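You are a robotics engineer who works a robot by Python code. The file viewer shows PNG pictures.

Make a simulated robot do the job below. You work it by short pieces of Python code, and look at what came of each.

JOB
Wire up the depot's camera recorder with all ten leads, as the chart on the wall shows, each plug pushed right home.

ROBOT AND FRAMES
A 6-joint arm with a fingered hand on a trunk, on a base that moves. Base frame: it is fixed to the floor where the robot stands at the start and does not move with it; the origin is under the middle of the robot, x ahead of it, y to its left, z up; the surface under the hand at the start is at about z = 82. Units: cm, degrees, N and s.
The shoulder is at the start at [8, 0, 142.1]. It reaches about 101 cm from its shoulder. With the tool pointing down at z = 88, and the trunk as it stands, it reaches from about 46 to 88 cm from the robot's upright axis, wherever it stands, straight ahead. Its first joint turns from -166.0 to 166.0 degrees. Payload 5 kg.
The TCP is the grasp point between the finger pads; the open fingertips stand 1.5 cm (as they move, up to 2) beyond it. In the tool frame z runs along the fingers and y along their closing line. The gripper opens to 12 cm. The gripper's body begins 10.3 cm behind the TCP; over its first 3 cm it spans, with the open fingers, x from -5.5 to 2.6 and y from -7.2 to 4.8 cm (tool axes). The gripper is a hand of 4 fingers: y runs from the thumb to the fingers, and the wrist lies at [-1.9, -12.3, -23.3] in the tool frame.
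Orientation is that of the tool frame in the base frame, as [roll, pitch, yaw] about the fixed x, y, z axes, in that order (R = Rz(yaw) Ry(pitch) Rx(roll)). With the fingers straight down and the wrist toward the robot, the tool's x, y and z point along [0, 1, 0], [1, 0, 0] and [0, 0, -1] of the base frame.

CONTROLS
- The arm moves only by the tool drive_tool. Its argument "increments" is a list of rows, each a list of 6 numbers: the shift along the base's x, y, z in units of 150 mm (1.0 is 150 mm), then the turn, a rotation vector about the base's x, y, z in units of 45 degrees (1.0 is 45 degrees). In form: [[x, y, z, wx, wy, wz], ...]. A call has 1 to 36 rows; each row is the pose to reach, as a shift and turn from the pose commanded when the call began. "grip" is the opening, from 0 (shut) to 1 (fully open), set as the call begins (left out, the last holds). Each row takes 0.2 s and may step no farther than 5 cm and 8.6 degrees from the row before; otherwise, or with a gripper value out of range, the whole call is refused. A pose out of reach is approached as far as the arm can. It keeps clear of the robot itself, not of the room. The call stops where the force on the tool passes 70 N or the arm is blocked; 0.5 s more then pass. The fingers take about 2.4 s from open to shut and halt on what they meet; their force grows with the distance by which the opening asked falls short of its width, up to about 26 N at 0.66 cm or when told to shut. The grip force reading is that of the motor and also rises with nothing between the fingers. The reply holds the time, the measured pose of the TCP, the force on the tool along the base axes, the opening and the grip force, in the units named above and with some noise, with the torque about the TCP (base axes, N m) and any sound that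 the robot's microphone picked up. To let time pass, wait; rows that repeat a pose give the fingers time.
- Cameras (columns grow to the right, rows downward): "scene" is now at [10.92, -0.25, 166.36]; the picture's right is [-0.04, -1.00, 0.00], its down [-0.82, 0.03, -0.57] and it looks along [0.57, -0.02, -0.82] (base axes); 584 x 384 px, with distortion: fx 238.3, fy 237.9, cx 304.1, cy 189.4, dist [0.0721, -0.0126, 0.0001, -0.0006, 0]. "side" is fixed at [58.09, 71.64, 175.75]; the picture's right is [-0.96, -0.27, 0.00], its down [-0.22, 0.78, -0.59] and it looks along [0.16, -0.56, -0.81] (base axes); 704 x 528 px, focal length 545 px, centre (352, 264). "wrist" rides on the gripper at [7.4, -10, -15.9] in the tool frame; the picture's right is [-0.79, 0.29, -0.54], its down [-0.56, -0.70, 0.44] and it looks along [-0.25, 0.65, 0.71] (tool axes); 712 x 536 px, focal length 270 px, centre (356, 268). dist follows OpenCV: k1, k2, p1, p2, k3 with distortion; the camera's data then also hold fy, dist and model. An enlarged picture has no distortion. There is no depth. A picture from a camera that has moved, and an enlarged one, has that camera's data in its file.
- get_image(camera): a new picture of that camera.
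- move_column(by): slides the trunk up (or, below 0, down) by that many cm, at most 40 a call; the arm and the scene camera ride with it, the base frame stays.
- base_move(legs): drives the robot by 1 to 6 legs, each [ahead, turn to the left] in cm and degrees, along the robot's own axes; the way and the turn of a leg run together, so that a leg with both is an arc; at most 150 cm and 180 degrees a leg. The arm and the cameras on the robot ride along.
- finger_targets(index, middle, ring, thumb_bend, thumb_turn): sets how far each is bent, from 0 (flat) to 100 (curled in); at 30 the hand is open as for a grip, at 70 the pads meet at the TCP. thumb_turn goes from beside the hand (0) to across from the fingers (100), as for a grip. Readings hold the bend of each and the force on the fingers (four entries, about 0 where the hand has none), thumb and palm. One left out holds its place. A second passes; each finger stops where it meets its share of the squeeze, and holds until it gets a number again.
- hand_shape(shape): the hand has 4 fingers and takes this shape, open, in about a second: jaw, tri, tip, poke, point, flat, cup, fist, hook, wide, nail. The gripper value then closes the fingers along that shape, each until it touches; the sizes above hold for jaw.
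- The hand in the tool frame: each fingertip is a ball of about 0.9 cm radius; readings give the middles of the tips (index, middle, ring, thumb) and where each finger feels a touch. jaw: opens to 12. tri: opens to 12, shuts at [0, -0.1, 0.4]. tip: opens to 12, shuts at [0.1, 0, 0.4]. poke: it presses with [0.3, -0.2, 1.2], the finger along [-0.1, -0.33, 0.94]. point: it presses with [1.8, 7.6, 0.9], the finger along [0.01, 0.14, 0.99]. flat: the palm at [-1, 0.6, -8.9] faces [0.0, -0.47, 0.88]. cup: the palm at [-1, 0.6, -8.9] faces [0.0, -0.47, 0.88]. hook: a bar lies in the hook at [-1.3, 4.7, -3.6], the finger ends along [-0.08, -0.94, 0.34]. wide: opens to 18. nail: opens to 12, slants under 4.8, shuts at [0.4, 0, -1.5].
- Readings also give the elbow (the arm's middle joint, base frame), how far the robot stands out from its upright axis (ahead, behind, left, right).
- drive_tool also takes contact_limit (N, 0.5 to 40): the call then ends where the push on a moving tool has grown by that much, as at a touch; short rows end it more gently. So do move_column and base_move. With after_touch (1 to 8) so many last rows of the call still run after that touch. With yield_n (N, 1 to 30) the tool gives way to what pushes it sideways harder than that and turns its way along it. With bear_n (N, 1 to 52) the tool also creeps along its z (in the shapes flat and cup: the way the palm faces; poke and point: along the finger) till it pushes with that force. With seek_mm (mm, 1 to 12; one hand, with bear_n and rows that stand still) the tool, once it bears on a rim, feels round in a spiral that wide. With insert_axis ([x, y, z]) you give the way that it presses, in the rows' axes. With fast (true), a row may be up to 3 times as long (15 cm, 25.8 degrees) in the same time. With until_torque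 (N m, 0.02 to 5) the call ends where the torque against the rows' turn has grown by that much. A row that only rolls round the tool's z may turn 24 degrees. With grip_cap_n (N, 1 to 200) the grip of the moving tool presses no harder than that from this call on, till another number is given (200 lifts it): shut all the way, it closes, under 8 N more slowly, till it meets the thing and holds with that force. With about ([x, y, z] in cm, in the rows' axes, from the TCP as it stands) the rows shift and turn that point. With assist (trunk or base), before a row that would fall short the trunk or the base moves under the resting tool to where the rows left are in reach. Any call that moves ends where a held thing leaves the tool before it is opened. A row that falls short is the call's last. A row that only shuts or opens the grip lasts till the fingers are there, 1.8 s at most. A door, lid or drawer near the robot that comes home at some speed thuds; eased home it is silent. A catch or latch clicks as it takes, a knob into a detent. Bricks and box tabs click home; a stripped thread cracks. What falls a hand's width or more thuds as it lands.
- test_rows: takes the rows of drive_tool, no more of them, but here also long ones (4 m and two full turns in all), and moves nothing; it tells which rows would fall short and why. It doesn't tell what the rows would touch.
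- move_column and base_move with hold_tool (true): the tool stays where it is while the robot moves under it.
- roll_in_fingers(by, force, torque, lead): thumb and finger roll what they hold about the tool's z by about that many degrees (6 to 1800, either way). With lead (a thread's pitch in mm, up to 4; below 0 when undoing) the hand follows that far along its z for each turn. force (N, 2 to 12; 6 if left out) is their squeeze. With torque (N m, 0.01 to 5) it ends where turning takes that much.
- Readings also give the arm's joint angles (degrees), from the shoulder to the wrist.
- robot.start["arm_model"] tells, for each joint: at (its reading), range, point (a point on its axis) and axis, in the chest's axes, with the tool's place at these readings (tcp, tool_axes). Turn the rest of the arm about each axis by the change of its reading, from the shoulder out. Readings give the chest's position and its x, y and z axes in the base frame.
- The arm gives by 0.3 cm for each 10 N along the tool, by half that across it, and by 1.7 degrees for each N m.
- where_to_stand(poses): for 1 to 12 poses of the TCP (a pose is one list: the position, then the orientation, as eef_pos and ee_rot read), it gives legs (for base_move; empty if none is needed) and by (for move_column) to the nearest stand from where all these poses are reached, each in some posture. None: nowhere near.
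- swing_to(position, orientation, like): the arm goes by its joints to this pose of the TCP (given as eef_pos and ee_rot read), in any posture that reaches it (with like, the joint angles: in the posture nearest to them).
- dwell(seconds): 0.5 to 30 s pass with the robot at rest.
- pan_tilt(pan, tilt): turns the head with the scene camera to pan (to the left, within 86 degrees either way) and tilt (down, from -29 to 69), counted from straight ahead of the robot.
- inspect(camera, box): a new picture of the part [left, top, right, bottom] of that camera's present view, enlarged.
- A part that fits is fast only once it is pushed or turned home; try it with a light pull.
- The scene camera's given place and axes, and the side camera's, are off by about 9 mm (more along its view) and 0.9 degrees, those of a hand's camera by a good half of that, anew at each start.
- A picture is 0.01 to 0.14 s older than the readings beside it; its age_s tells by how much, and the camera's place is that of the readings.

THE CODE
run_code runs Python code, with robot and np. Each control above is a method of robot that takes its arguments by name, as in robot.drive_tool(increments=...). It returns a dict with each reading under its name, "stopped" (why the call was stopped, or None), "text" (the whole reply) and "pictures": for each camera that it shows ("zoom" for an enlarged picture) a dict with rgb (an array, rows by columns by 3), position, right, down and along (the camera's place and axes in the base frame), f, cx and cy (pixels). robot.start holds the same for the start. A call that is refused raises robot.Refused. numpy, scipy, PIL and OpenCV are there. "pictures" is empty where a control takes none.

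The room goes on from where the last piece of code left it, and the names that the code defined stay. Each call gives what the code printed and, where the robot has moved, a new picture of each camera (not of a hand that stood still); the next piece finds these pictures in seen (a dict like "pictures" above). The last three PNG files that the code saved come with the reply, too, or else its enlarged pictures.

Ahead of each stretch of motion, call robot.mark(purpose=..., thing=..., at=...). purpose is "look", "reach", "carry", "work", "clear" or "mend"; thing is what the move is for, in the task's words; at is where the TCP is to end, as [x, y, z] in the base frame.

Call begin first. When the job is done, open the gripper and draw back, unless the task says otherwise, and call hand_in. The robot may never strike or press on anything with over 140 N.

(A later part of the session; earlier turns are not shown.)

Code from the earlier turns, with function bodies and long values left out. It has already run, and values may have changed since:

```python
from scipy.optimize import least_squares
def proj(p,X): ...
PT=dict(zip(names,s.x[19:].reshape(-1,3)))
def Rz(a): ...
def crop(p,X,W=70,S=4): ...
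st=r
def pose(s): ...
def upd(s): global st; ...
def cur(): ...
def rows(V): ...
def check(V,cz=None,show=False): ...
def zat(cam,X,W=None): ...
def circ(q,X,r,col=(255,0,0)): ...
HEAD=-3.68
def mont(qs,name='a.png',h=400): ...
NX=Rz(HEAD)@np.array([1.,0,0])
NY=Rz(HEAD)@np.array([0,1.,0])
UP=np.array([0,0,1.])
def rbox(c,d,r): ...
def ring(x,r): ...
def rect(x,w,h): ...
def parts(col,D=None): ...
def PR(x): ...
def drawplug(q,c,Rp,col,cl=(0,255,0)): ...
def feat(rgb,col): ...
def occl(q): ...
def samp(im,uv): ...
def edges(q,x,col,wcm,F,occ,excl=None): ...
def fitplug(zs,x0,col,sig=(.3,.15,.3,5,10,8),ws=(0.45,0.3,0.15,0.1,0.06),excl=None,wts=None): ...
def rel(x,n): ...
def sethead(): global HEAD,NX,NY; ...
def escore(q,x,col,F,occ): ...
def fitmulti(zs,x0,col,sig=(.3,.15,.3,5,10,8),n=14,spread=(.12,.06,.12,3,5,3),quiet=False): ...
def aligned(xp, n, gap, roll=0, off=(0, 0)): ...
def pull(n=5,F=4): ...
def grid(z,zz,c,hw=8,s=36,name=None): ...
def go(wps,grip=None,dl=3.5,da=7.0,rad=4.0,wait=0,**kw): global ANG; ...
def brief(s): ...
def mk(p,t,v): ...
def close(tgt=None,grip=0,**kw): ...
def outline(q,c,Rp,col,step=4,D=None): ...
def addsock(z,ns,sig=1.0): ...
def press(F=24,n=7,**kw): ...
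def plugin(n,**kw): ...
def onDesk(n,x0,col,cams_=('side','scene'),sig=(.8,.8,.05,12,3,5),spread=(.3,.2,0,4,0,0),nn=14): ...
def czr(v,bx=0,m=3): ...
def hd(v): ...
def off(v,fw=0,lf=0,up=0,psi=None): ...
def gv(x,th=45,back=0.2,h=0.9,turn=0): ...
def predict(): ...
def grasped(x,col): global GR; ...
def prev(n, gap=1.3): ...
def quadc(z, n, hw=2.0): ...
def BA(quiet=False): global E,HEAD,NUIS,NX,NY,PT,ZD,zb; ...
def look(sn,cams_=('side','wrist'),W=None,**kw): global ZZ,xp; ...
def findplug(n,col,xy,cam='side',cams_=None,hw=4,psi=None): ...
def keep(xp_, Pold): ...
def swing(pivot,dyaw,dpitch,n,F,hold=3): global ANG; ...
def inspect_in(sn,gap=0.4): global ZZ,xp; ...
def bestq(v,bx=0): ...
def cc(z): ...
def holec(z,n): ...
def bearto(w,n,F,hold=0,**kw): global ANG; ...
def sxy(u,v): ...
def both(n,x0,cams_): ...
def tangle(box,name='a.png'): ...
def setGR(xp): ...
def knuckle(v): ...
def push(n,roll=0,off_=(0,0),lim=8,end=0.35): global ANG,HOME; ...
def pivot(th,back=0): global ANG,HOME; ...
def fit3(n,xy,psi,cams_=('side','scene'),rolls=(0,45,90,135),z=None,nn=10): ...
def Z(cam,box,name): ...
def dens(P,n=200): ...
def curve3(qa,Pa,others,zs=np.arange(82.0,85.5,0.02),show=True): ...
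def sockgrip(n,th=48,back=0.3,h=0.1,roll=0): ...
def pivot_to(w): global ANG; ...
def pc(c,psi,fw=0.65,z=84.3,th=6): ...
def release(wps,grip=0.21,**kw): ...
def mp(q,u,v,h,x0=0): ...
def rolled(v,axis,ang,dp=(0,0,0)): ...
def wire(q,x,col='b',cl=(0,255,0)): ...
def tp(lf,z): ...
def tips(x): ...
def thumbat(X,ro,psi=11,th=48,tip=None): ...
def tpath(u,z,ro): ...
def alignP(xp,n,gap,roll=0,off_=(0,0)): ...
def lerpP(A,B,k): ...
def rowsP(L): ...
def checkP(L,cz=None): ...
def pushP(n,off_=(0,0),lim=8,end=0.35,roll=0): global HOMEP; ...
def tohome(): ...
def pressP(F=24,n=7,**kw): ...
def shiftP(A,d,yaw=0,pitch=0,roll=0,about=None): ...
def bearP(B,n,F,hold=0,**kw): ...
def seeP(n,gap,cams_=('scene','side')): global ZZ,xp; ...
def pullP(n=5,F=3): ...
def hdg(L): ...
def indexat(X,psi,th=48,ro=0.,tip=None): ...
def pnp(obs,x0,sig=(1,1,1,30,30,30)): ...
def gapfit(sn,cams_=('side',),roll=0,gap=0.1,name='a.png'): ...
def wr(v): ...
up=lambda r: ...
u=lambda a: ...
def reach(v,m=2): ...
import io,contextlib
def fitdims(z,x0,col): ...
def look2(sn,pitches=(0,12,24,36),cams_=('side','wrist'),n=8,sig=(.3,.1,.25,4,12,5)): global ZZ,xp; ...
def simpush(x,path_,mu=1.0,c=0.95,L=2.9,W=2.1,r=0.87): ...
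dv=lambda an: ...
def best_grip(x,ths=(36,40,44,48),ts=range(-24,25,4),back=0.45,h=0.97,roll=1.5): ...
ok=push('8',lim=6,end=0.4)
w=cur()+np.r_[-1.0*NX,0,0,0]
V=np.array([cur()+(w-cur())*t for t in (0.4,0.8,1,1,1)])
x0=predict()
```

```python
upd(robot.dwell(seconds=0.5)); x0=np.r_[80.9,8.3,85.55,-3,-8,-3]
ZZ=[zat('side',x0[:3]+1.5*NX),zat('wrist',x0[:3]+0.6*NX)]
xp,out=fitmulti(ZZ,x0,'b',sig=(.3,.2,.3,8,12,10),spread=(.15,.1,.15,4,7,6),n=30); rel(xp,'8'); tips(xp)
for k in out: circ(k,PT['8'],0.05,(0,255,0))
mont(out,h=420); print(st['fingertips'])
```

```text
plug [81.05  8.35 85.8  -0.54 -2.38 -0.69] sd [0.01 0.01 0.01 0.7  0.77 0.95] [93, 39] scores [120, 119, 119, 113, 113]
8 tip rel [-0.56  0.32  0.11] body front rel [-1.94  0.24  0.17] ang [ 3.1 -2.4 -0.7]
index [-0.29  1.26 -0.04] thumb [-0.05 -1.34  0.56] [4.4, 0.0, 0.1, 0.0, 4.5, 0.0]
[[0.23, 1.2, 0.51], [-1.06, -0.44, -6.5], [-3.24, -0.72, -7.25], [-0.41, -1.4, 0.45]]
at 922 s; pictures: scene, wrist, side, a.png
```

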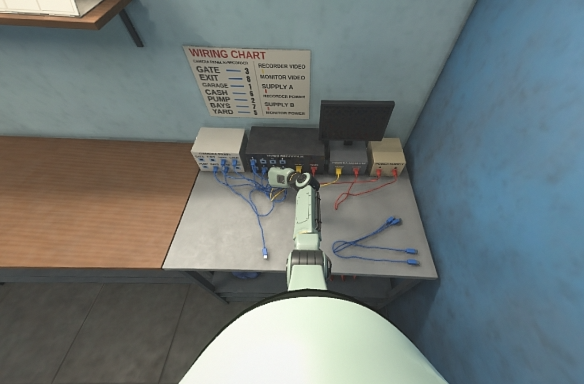

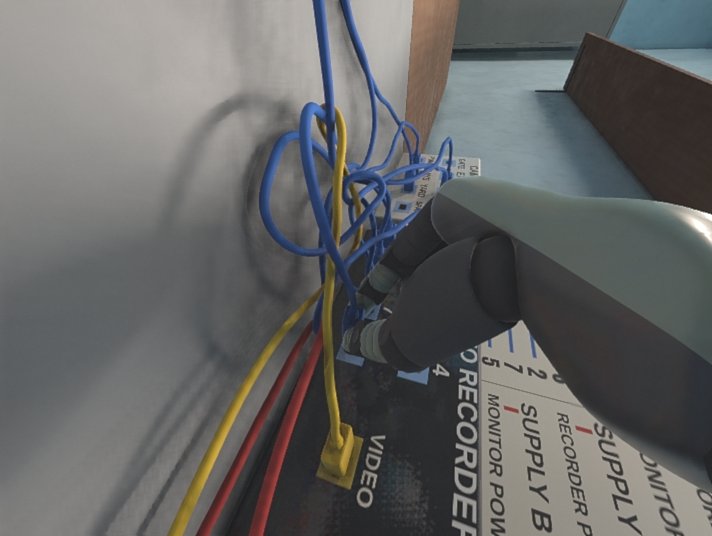

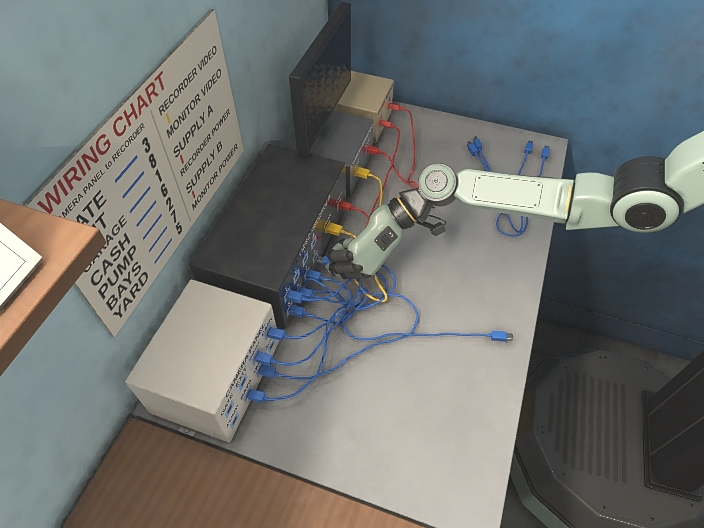

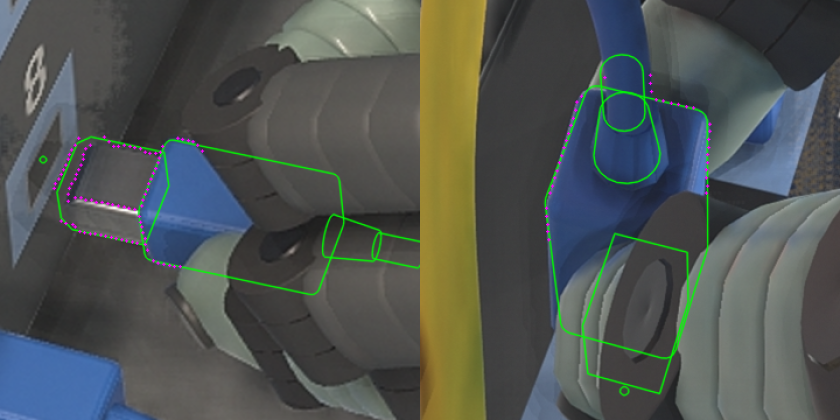

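```python
ok=push('8',lim=4,end=0.5); print(ok,st['fingertips'][0],st['fingertips'][3],st['finger forces'])
upd(robot.dwell(seconds=0.5)); brief(st); inspect_in('8',0.7); tips(xp)
```

```text
rows 7 margin 33.2 elbow z 110 max dq 2.0 end [   2.   27.   52.   58.  -40. -139.]
t 923.5 v [81.51  8.29 85.65 -5.94 54.61 -0.81] F [0.4, 0.5, 1.0] w 0.27 gf 3.3 cz 145.64 stop stopped in row 7: the force on the tool changed by as much as was asked; the commanded pose now lies on the ro []
to home [-1.17  0.07 -0.06] knuckle room 1.62
False [0.23, 1.2, 0.51] [-0.31, -1.44, 0.36] [4.7, 0.0, 0.1, 0.0, 4.8, 0.1]
t 924.1 v [81.52  8.29 85.66 -5.94 54.61 -0.81] F [-0.5, -0.6, -0.3] w 0.27 gf 2.7 cz 145.64 stop  ['mean force: [-0.39, -0.19, -0.38]']
plug [81.68  8.14 85.56  2.95 -0.46 -6.51] sd [0.01 0.02 0.02 0.98 1.04 1.17] [74, 30] scores [101, 93, 81, 80, 80]
8 tip rel [ 0.07  0.32 -0.04] body front rel [-1.3   0.16 -0.03] ang [ 6.6 -0.5 -6.5]
index [-0.01  1.35 -0.07] thumb [-0.23 -1.28  0.49] [4.8, 0.0, 0.0, 0.1, 4.8, 0.1]
at 924 s; pictures: scene, wrist, side, a.png
```

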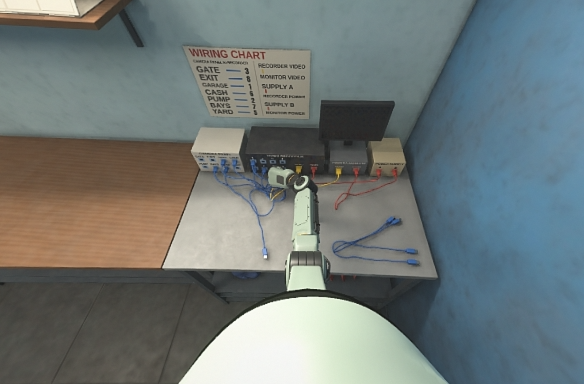

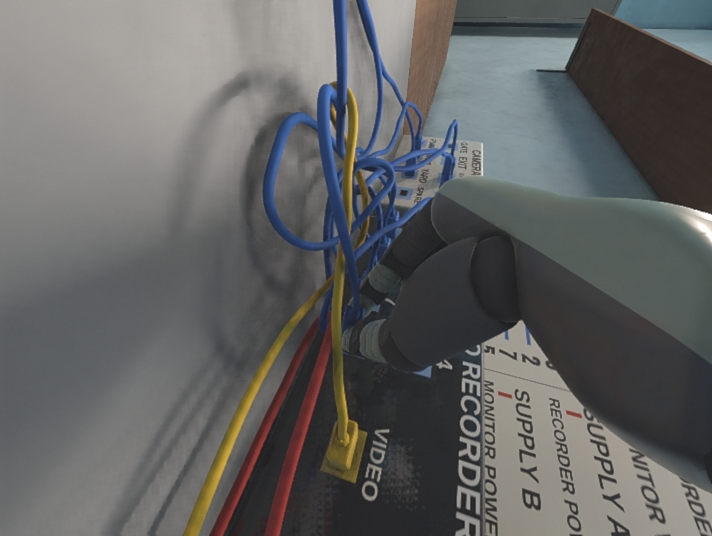

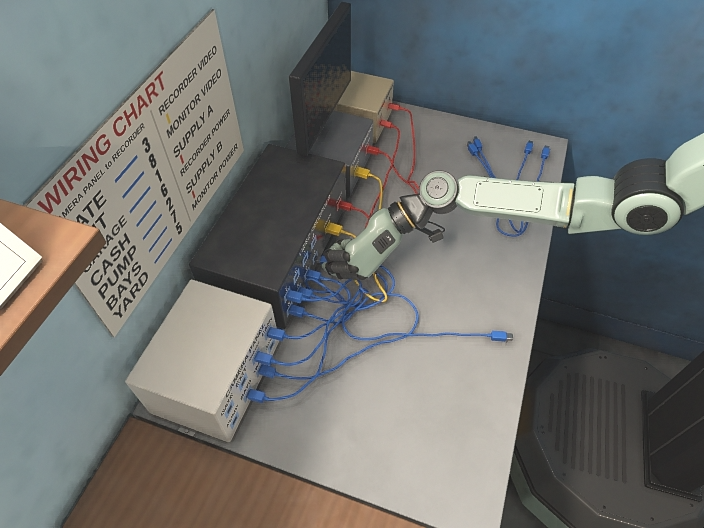

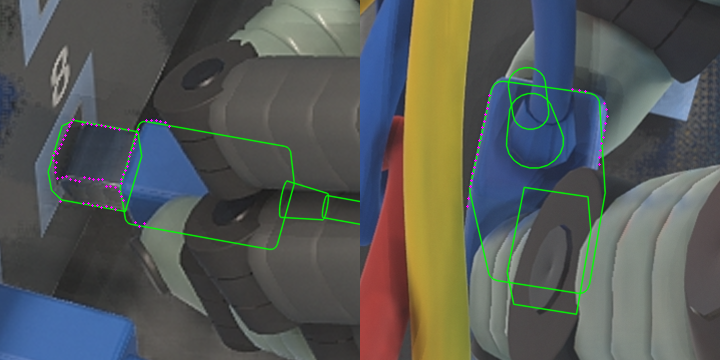

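```python
ZZ=[zat('side',PT['8']-1.5*NX),zat('wrist',PT['8']-2.2*NX)]
best=None
for pt in (0,-8,-16):
    f=io.StringIO()
    with contextlib.redirect_stdout(f): xx,out=fitmulti(ZZ,np.r_[81.7,8.2,85.55,0,pt,-3],'b',sig=(.3,.2,.3,8,8,8),spread=(.1,.1,.12,4,4,5),n=14)
    sc=float(f.getvalue().split('scores [')[1].split(',')[0]); print(pt,xx.round(2),sc)
    if best is None or sc>best[0]: best=(sc,xx,out)
xp=best[1]; rel(xp,'8'); tips(xp)
raw=[crop(cc(ZZ[0]),PT['8']-1.2*NX,80,3.2),crop(cc(ZZ[1]),PT['8']-2.4*NX,200,1.3)]
circ(raw[0],PT['8'],0.05,(0,255,0)); mont(best[2],'a.png',h=420); mont(raw,'b.png',h=520)
```

```text
0 [81.65  8.11 85.5   0.06 -3.62 -3.06] 111.0
-8 [81.65  8.11 85.5  -0.02 -3.69 -3.03] 111.0
-16 [81.65  8.1  85.49 -0.68 -4.37 -3.06] 111.0
8 tip rel [ 0.05  0.14 -0.25] body front rel [-1.32  0.05 -0.16] ang [ 3.7 -3.6 -3.1]
index [-0.05  1.38 -0.02] thumb [-0.13 -1.26  0.54] [4.8, 0.0, 0.0, 0.1, 4.8, 0.1]
at 924 s; pictures: a.png, b.png
```

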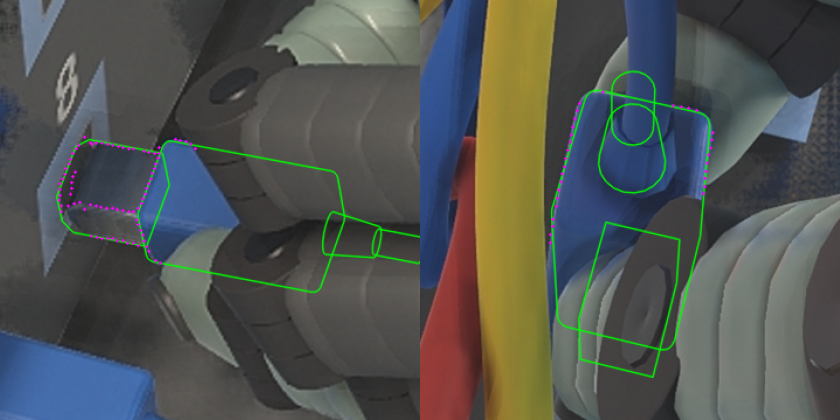

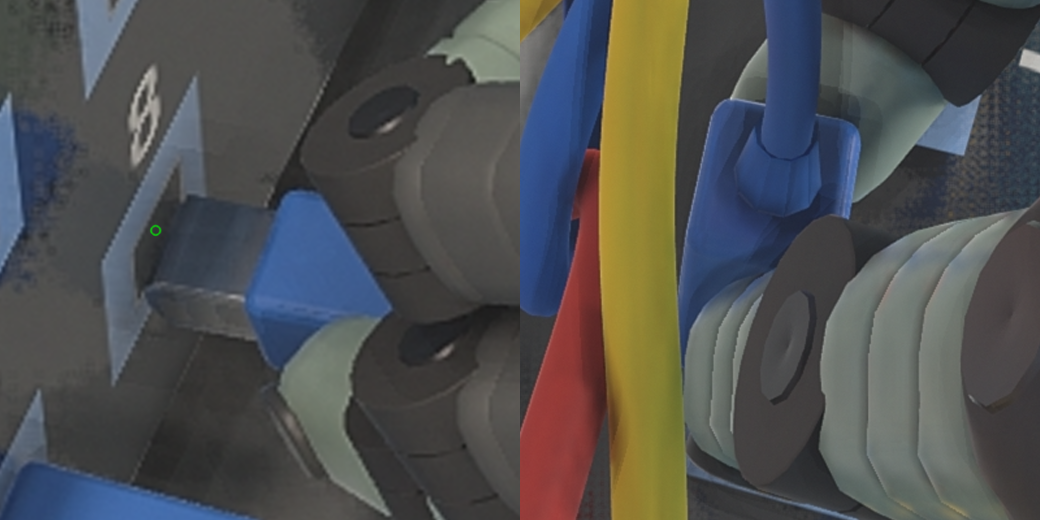

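```python
xp=np.r_[81.65,8.11,85.50,-0.5,-8.5,-2]; rel(xp,'8'); Pold=pose(st)
xq=xp.copy(); xq[4]=-6.5; a=aligned(xq,'8',1.38+0.45); a[2]+=0.08; print(a,czr(a),wr(a)); mk('carry','blue lead plug to recorder 8',a)
go([cur()+np.r_[-0.45*NX,0,0,0],a],dl=0.5,da=3,rad=0.2,grip=0,grip_cap_n=7); upd(robot.dwell(seconds=0.5)); brief(st); print(st['fingertips'][0],st['fingertips'][3],st['finger forces'])
x0=keep(xp,Pold); ZZ=[zat('side',PT['8']-1.5*NX),zat('wrist',PT['8']-2.6*NX)]
xp,out=fitmulti(ZZ,x0,'b',sig=(.2,.15,.2,5,5,6),spread=(.1,.1,.1,3,3,4),n=14); rel(xp,'8'); rel(x0,'8'); tips(xp)
raw=[crop(cc(ZZ[0]),PT['8']-1.2*NX,80,3.2),crop(cc(ZZ[1]),PT['8']-2.8*NX,200,1.3)]
circ(raw[0],PT['8'],0.05,(0,255,0)); mont(out,'a.png',h=420); mont(raw,'b.png',h=520)
```

```text
8 tip rel [ 0.03  0.11 -0.48] body front rel [-1.34  0.04 -0.28] ang [ 3.2 -8.5 -2. ]
[81.009  8.364 85.806 -9.155 60.887  1.8  ] (130, 153) (array([59.4, -1. , 98.7]), array([61.8,  1.3, 87. ]), array([82.8, 10.5, 89.3]))
rows 6 margin 23.9 elbow z 109 max dq 3.0 end [   1.   22.   56.   68.  -33. -148.]
t 925.9 v [81.    8.39 85.83 -9.39 60.78  2.25] F [0.0, -0.2, -0.7] w 0.39 gf 2.8 cz 145.64 stop  []
t 926.5 v [81.01  8.38 85.8  -9.39 60.78  2.25] F [-0.3, 0.5, 0.4] w 0.39 gf 3.4 cz 145.64 stop  ['mean force: [-0.04, -0.2, -0.21]']
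[0.14, 1.22, 0.58] [-0.07, -1.56, 0.4] [5.2, 0.1, 0.0, 0.1, 5.2, 0.1]
plug [81.08  8.15 85.59 -0.53  5.44 -3.01] sd [0.01 0.03 0.02 1.16 1.35 1.16] [81, 21] scores [81, 80, 79, 79, 77]
8 tip rel [-0.53  0.12  0.28] body front rel [-1.9   0.04  0.15] ang [ 3.1  5.4 -3. ]
8 tip rel [-0.46  0.01 -0.03] body front rel [-1.84  0.02  0.02] ang [-0.1 -2.1  0.5]
index [0.19 1.43 0.13] thumb [-0.29 -1.32  0.29] [5.2, 0.1, 0.0, 0.1, 5.2, 0.1]
at 927 s; pictures: scene, wrist, side, a.png, b.png
```

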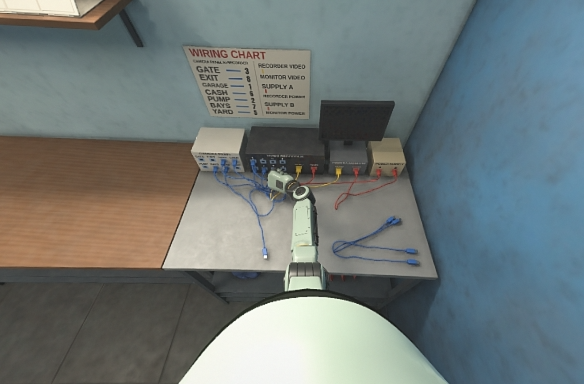

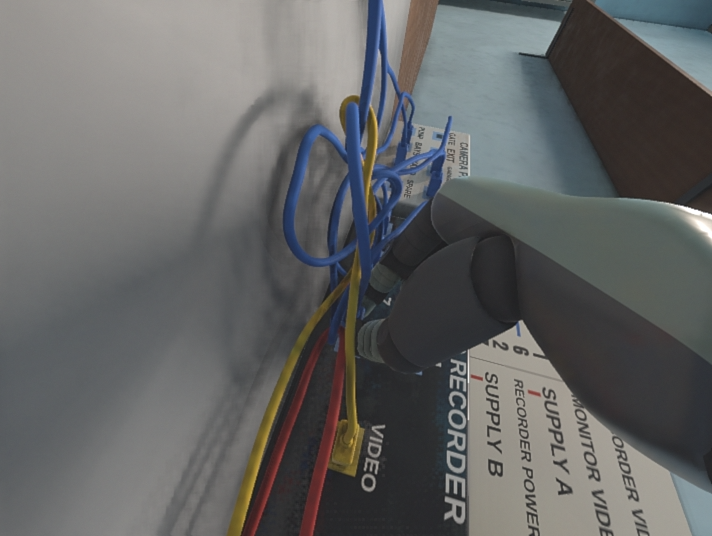

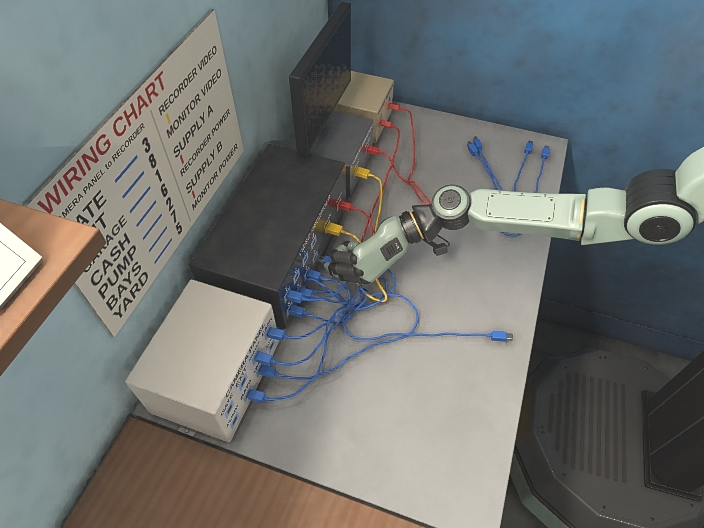

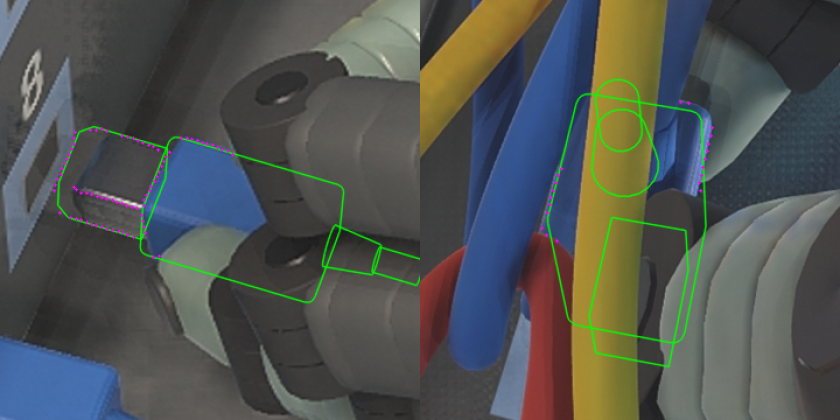

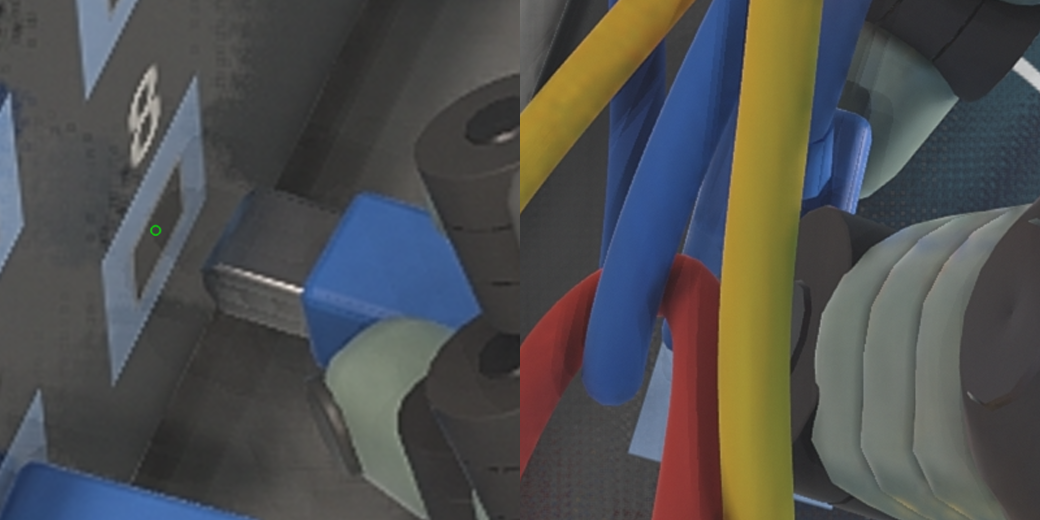

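```python
S0=520/raw[0]['rgb'].shape[0]; S1=520/raw[1]['rgb'].shape[0]
def solve(obs,x0,sig=(.5,.12,.3,5,8,5)):
    def f(x):
        c,Rp=PR(x); r=[(proj(q,c+Rp@np.array(p))[0]-uv)/s for q,p,uv,s in obs]; d=x-x0; d[:3]=Rz(x0[3]).T@d[:3]
        return np.concatenate(r+[d/np.array(sig)])
    s=least_squares(f,x0); print(s.x.round(2),s.fun.round(1),np.sqrt(np.diag(np.linalg.inv(s.jac.T@s.jac))).round(2)); return s.x
u0=lambda u,v:np.array([u,v])/S0; u1=lambda u,v:np.array([u-520,v])/S1
obs=[(raw[0],(2.58,.585,.425),u0(215,265),3),(raw[0],(2.58,-.585,.425),u0(250,190),4),(raw[0],(1.36,.71,.61),u0(305,292),3),(raw[0],(1.36,-.71,.61),u0(360,194),3),(raw[0],(1.36,.71,-.61),u0(318,364),4),
     (raw[1],(-1.36,.71,.61),u1(866,118),5)]
xp=solve(obs,x0); rel(xp,'8'); tips(xp)
r2=[dict(q,rgb=q['rgb'].copy()) for q in raw]
for q in r2: drawplug(q,*PR(xp),'b')
mont(r2,'b.png',h=520)
```

```text
[80.97  8.11 85.47 -5.77 -1.96  0.41] [-2.   0.1  0.8 -1.4  1.1  0.9  0.5  0.7 -0.4  0.3  0.6  0.8 -0.3 -0.8 -0.6 -0.4  0.  -0. ] [0.02 0.04 0.05 1.35 1.62 1.86]
8 tip rel [-0.63 -0.18 -0.2 ] body front rel [-2.   -0.13 -0.16] ang [-2.1 -2.   0.4]
index [0.17 1.49 0.26] thumb [-0.06 -1.29  0.42] [5.2, 0.1, 0.0, 0.1, 5.2, 0.1]
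at 927 s; pictures: b.png
```

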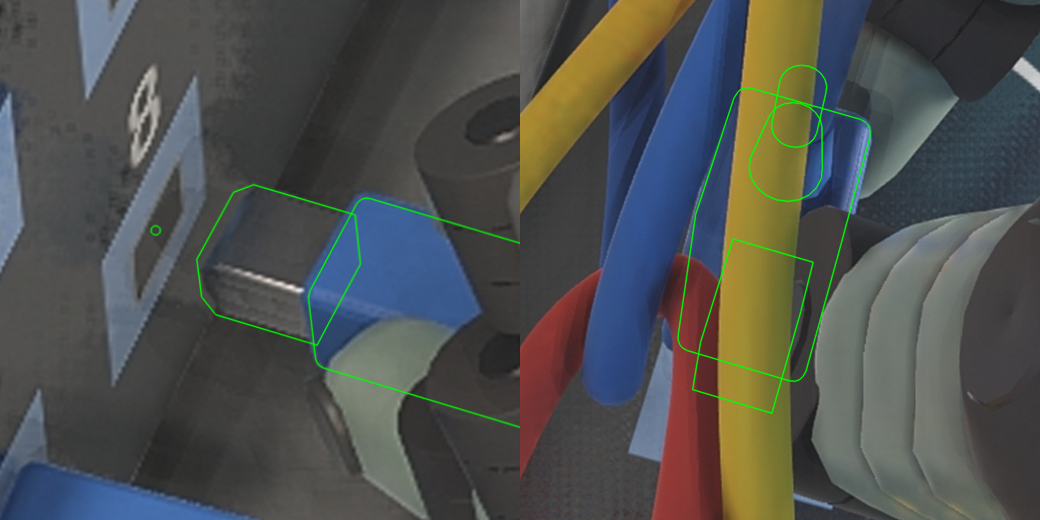

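```python
xp[:3]+=0.05*NY+0.06*UP; xp[3]+=0.7
ok=push('8',lim=4,end=0.5); print(ok,st['fingertips'][0],st['fingertips'][3],st['finger forces'])
upd(robot.dwell(seconds=0.5)); brief(st)
ZZ=[zat('side',PT['8']-1.5*NX),zat('wrist',PT['8']-2.0*NX)]
raw=[crop(cc(ZZ[0]),PT['8']-1.2*NX,80,3.2),crop(cc(ZZ[1]),PT['8']-2.0*NX,200,1.3)]; mont(raw,'b.png',h=520)
```

```text
rows 7 margin 14.4 elbow z 109 max dq 3.0 end [   1.   25.   50.   76.  -33. -158.]
t 929.0 v [81.61  8.26 85.86 -8.04 62.65  1.79] F [-1.4, 0.8, -0.1] w 0.2 gf 4.7 cz 145.72 stop stopped in row 6: the force on the tool changed by as much as was asked; the commanded pose now lies on the ro []
to home [-1.38 -0.12  0.02] knuckle room 2.09
False [0.28, 1.26, 0.62] [-0.11, -1.43, 0.44] [6.3, 0.1, 0.1, 0.0, 6.2, 0.0]
t 929.5 v [81.61  8.26 85.85 -8.04 62.65  1.79] F [-2.8, -0.9, 1.1] w 0.17 gf 5.2 cz 145.72 stop  ['mean force: [-2.18, -0.03, 0.32]']
at 930 s; pictures: scene, wrist, side, b.png
```

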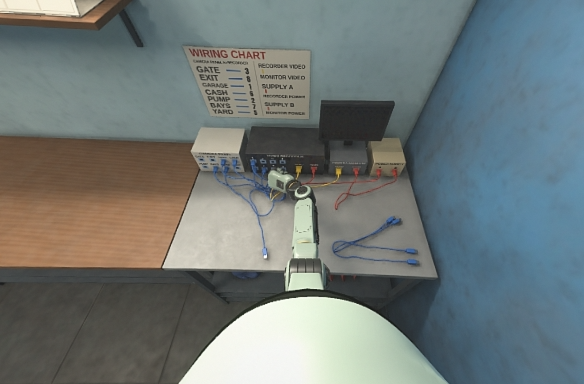

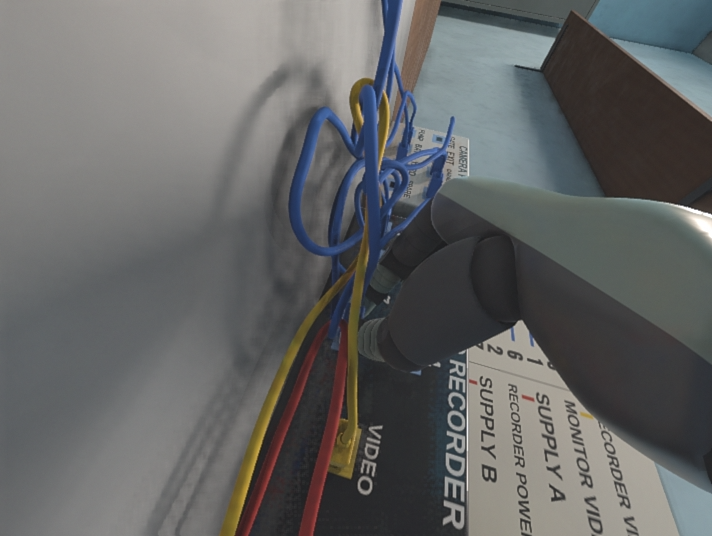

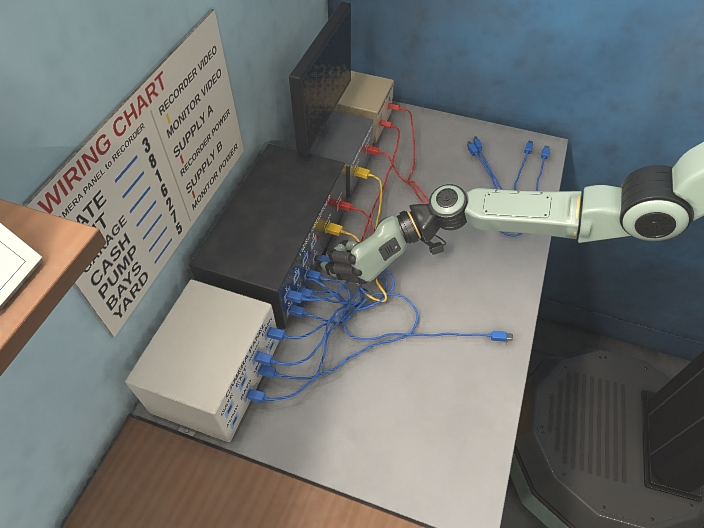

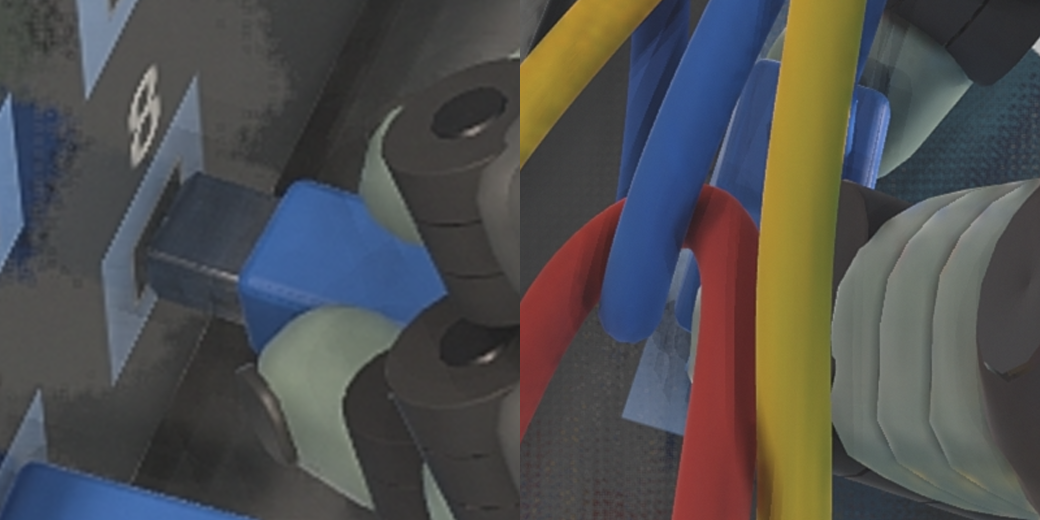

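```python
obs=[(raw[0],(2.58,.585,.425),u0(160,250),3),(raw[0],(2.58,-.585,.425),u0(196,173),3),(raw[0],(2.58,.585,-.425),u0(160,298),4),(raw[0],(1.36,.71,.61),u0(242,276),3),(raw[0],(1.36,-.71,.61),u0(296,184),3),(raw[0],(1.36,.71,-.61),u0(250,348),4),
     (raw[1],(-1.36,.71,.61),u1(884,97),4),(raw[1],(-1.36,.71,-.61),u1(764,65),4),(raw[1],(1.36,-.71,-.61),u1(680,320),5)]
x0=xp.copy(); x0[:3]=PT['8']-2.78*NX; x0[3:]=[HEAD,0,0]
xp=solve(obs,x0,sig=(.3,.3,.3,8,10,8)); rel(xp,'8'); tips(xp)
r2=[dict(q,rgb=q['rgb'].copy()) for q in raw]
for q in r2: drawplug(q,*PR(xp),'b'); circ(q,PT['8'],0.05,(0,255,0))
mont(r2,'b.png',h=520)
```

```text
[81.63  8.21 85.5  -8.07 -2.29  1.51] [-3.7 -0.4  0.5 -0.8 -1.3  0.3  1.1  1.5  2.6  0.4  0.9  1.2  0.8  1.6 -0.4 -0.8  0.3  1.5  0.1  0.2 -0.2 -0.6 -0.2  0.2] [0.02 0.02 0.02 0.91 0.95 1.38]
8 tip rel [ 0.02 -0.15 -0.18] body front rel [-1.35 -0.04 -0.13] ang [-4.4 -2.3  1.5]
index [0.02 1.31 0.13] thumb [ 0.04 -1.39  0.47] [6.4, 0.0, 0.0, 0.0, 6.4, 0.1]
at 930 s; pictures: b.png
```

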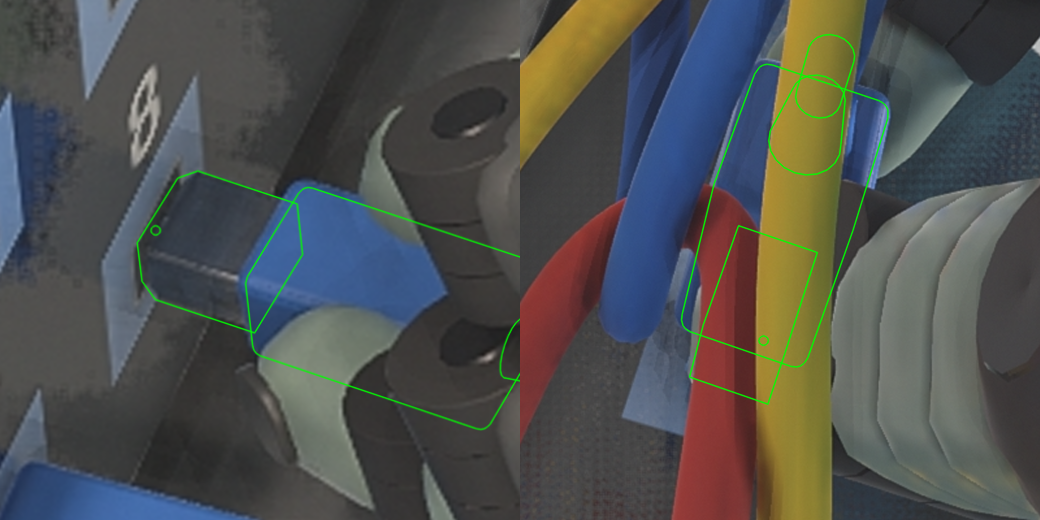

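```python
xq=xp.copy(); xq[4]=0; xq[2]=xp[2]-0.11; xq[5]=0.5   # keep the tilt; lift the whole plug instead
a=aligned(xq,'8',1.38+0.3); b=aligned(xq,'8',0.5); HOME=aligned(xq,'8',0); b[2]-=0.06; mk('work','push plug home in 8',HOME)
V=np.vstack([[cur()+np.r_[-0.25*NX,0,0,0]],[a],[a],np.linspace(a,b,6)[1:]]); assert check(V)
upd(robot.drive_tool(increments=rows(V),contact_limit=5)); ANG=V[-1][3:]; brief(st); upd(robot.dwell(seconds=0.5)); brief(st)
print('to home',(Rz(HEAD).T@(cur()-HOME)[:3]).round(2),st['fingertips'][0],st['fingertips'][3],st['finger forces'])
ZZ=[zat('side',PT['8']-1.5*NX),zat('wrist',PT['8']-2.0*NX)]
raw=[crop(cc(ZZ[0]),PT['8']-1.2*NX,80,3.2),crop(cc(ZZ[1]),PT['8']-2.0*NX,200,1.3)]; mont(raw,'b.png',h=520)
```

```text
rows 8 margin 11.1 elbow z 110 max dq 6.0 end [   3.   27.   47.   76.  -39. -161.]
t 931.5 v [81.75  8.29 86.04 -3.38 62.72  1.15] F [-0.9, 0.1, 0.4] w 0.05 gf 5.7 cz 145.72 stop stopped in row 8: the force on the tool changed by as much as was asked; the commanded pose now lies on the ro []
t 932.0 v [81.74  8.29 86.03 -3.38 62.72  1.15] F [-1.6, 0.4, 1.2] w 0.0 gf 3.3 cz 145.72 stop  ['mean force: [-1.48, 0.01, 0.3]']
to home [-1.21  0.11 -0.  ] [0.28, 1.26, 0.62] [-0.11, -1.43, 0.44] [6.0, 0.1, 0.0, 0.1, 5.7, 0.0]
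at 932 s; pictures: scene, wrist, side, b.png
```

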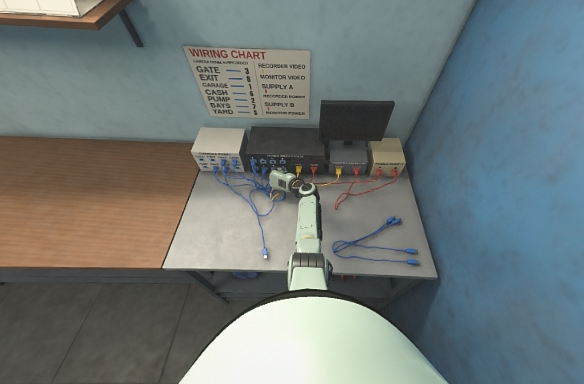

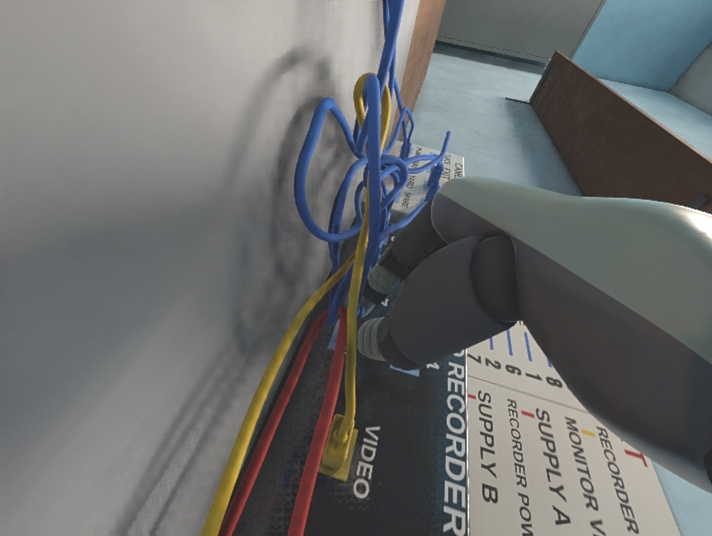

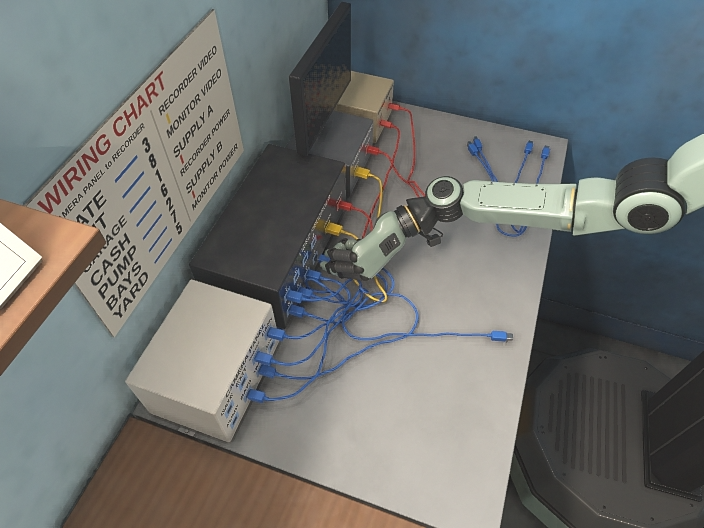

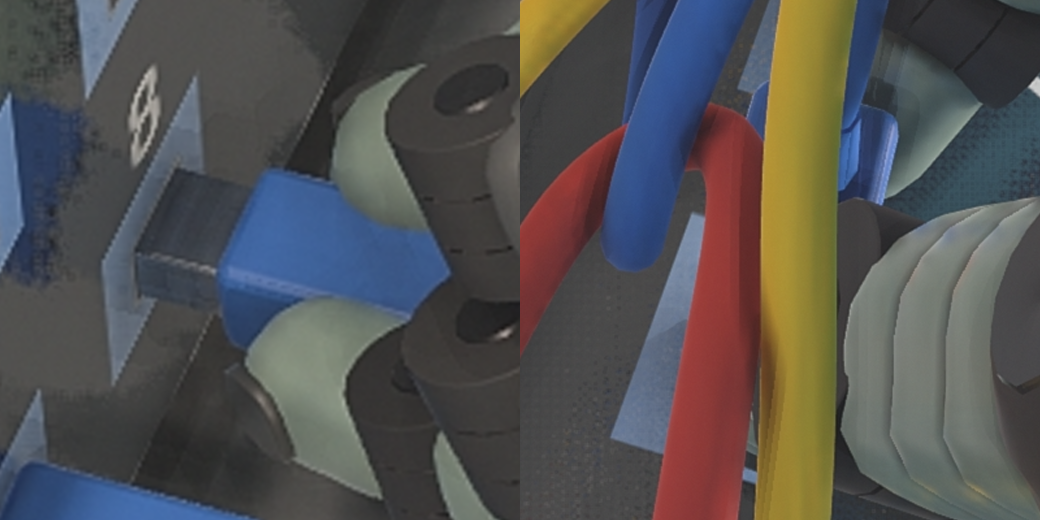

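```python
obs=[(raw[0],(1.36,.71,.61),u0(224,268),3),(raw[0],(1.36,-.71,.61),u0(270,173),3),(raw[0],(1.36,.71,-.61),u0(230,341),4),(raw[0],(-1.0,.71,.61),u0(412,314),7),
     (raw[1],(-1.36,.71,.61),u1(893,117),4),(raw[1],(-1.36,.71,-.61),u1(757,88),4)]
x0=xp.copy(); x0[:3]=PT['8']-2.5*NX; x0[3:]=[HEAD,0,0]
def solve2(obs,x0,n,gap):
    def f(x):
        c,Rp=PR(x); r=[(proj(q,c+Rp@np.array(p))[0]-uv)/s for q,p,uv,s in obs]; t=Rz(HEAD).T@(c+Rp@[1.4+gap,0,0]-PT[n])
        return np.concatenate(r+[t[1:]/0.05,(x-x0)[3:]/8])
    s=least_squares(f,x0); print(s.x.round(2),s.fun.round(1)); return s.x
xp=solve2(obs,x0,'8',1.08); rel(xp,'8'); tips(xp)
r2=[dict(q,rgb=q['rgb'].copy()) for q in raw]
for q in r2: drawplug(q,*PR(xp),'b')
mont(r2,'b.png',h=520)
```

```text
[81.94  8.09 85.6  -3.16 -0.88 -0.38] [-0.8  0.9 -0.1 -1.2 -0.2 -0.4  2.7  1.9 -0.9  1.3  1.2 -1.1 -0.3 -0.2  0.1 -0.1 -0. ]
8 tip rel [ 0.35 -0.01 -0.01] body front rel [-1.03 -0.02  0.01] ang [ 0.5 -0.9 -0.4]
index [-0.15  1.45  0.19] thumb [-0.15 -1.24  0.56] [6.0, 0.1, 0.0, 0.1, 5.7, 0.0]
at 932 s; pictures: b.png
```

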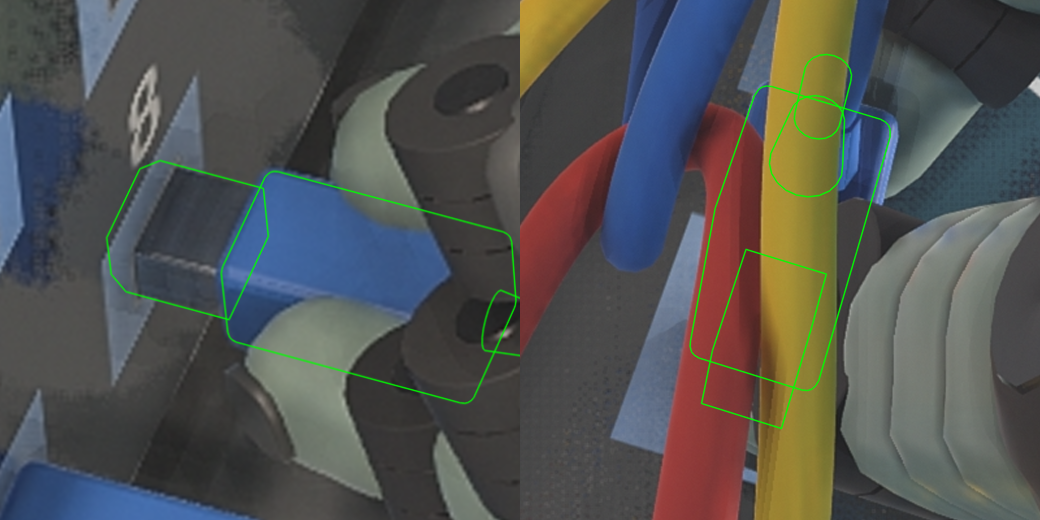

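```python
h=bearto(cur()+[0,0,-0.05,0,0,1.5],2,8,3,grip=0,grip_cap_n=12); print('to home',(Rz(HEAD).T@(cur()-HOME)[:3]).round(2))
ZZ=[zat('side',PT['8']-1.5*NX),zat('wrist',PT['8']-2.0*NX)]
raw=[crop(cc(ZZ[0]),PT['8']-1.2*NX,80,3.2),crop(cc(ZZ[1]),PT['8']-2.0*NX,200,1.3)]; mont(raw,'b.png',h=520)
```

```text
rows 5 margin 11.1 elbow z 111 max dq 1.0 end [   4.   26.   49.   77.  -40. -161.]
t 933.3 v [82.18  8.21 85.98 -3.25 62.62  2.67] F [-4.7, 0.8, 1.3] w 0.06 gf 12.3 cz 145.72 stop  ['mean force: [-4.96, 0.49, 0.3]']
[0.25, 1.14, 0.56] [-0.11, -1.43, 0.44] [15.2, 0.0, 0.0, 0.1, 15.1, 0.0] [-0.01, -0.01, -0.01]
to home [-0.77  0.05 -0.05]
at 933 s; pictures: scene, wrist, side, b.png
```

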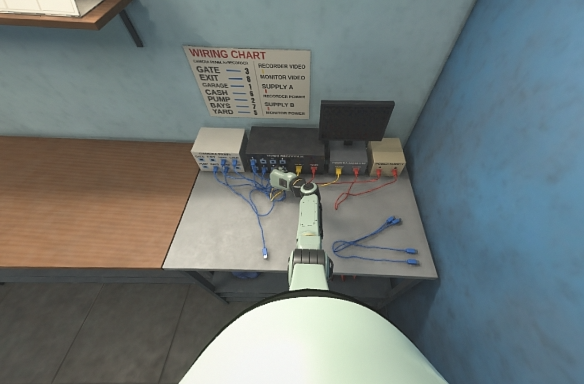

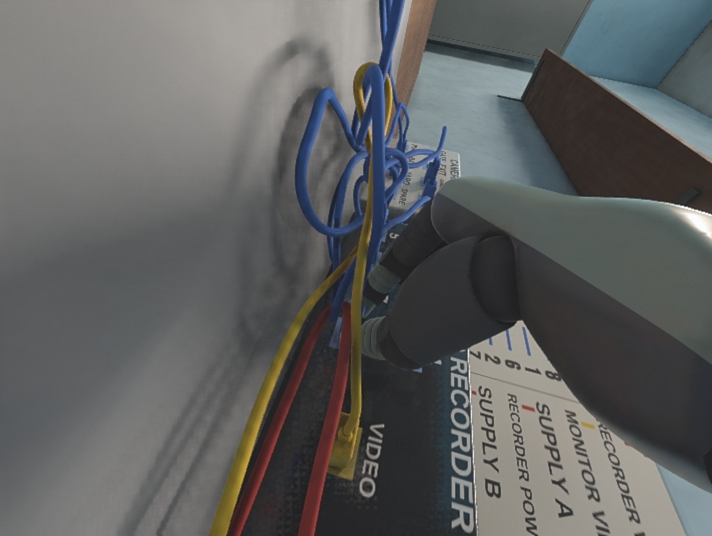

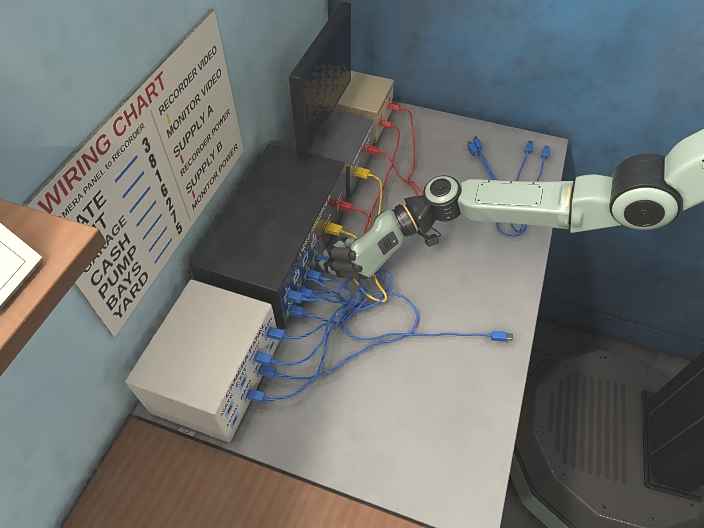

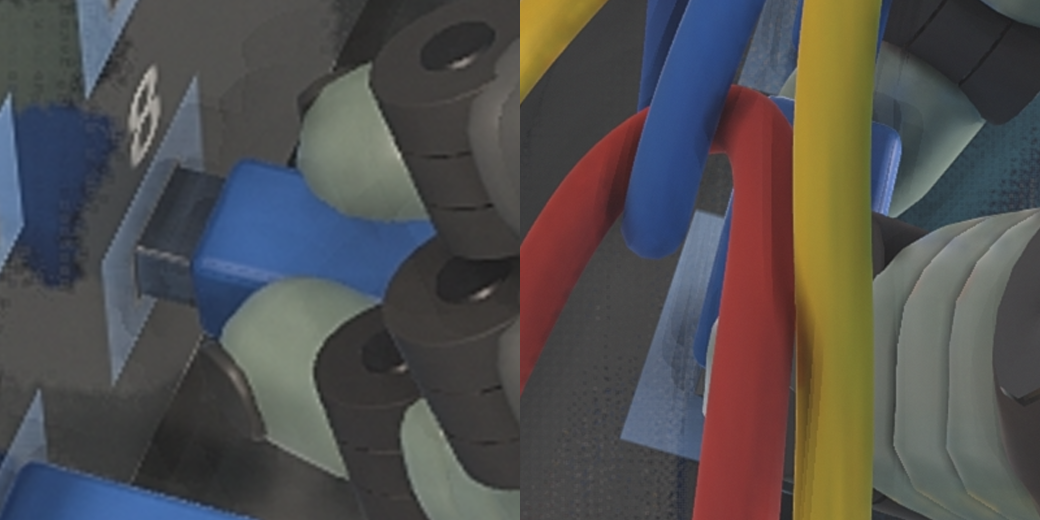

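```python
h=press(24,7,grip=0,grip_cap_n=20); print(h,st['fingertips'][0],st['fingertips'][3])
if h:
    robot.mark(purpose='work',thing='light pull on plug in 8',at=st['eef_pos']); pull(5,3)
mont([crop(cc(zat('side',PT['8']-1.5*NX)),PT['8']-1.2*NX,80,3.2)],'b.png',h=420)
```

```text
t 934.9 v [82.99  8.08 85.92 -3.17 62.43  2.74] F [-22.2, 0.4, 3.9] w 0.13 gf 20.1 cz 145.6 stop  ['mean force: [-14.95, 0.2, 2.57]', 'heard: snap']
to home [ 0.05 -0.02 -0.11] [24.5, 0.0, 0.1, 0.0, 25.5, 0.0]
True [0.33, 1.21, 0.59] [0.04, -1.31, 0.41]
t 936.2 v [82.83  8.09 86.01 -3.45 62.72  2.67] F [7.0, 1.7, -1.6] w 0.05 gf 20.4 cz 145.56 stop  ['mean force: [0.08, 1.07, -0.12]']
pull adv [-0.16 -0.    0.09]
at 936 s; pictures: scene, wrist, side, b.png
```

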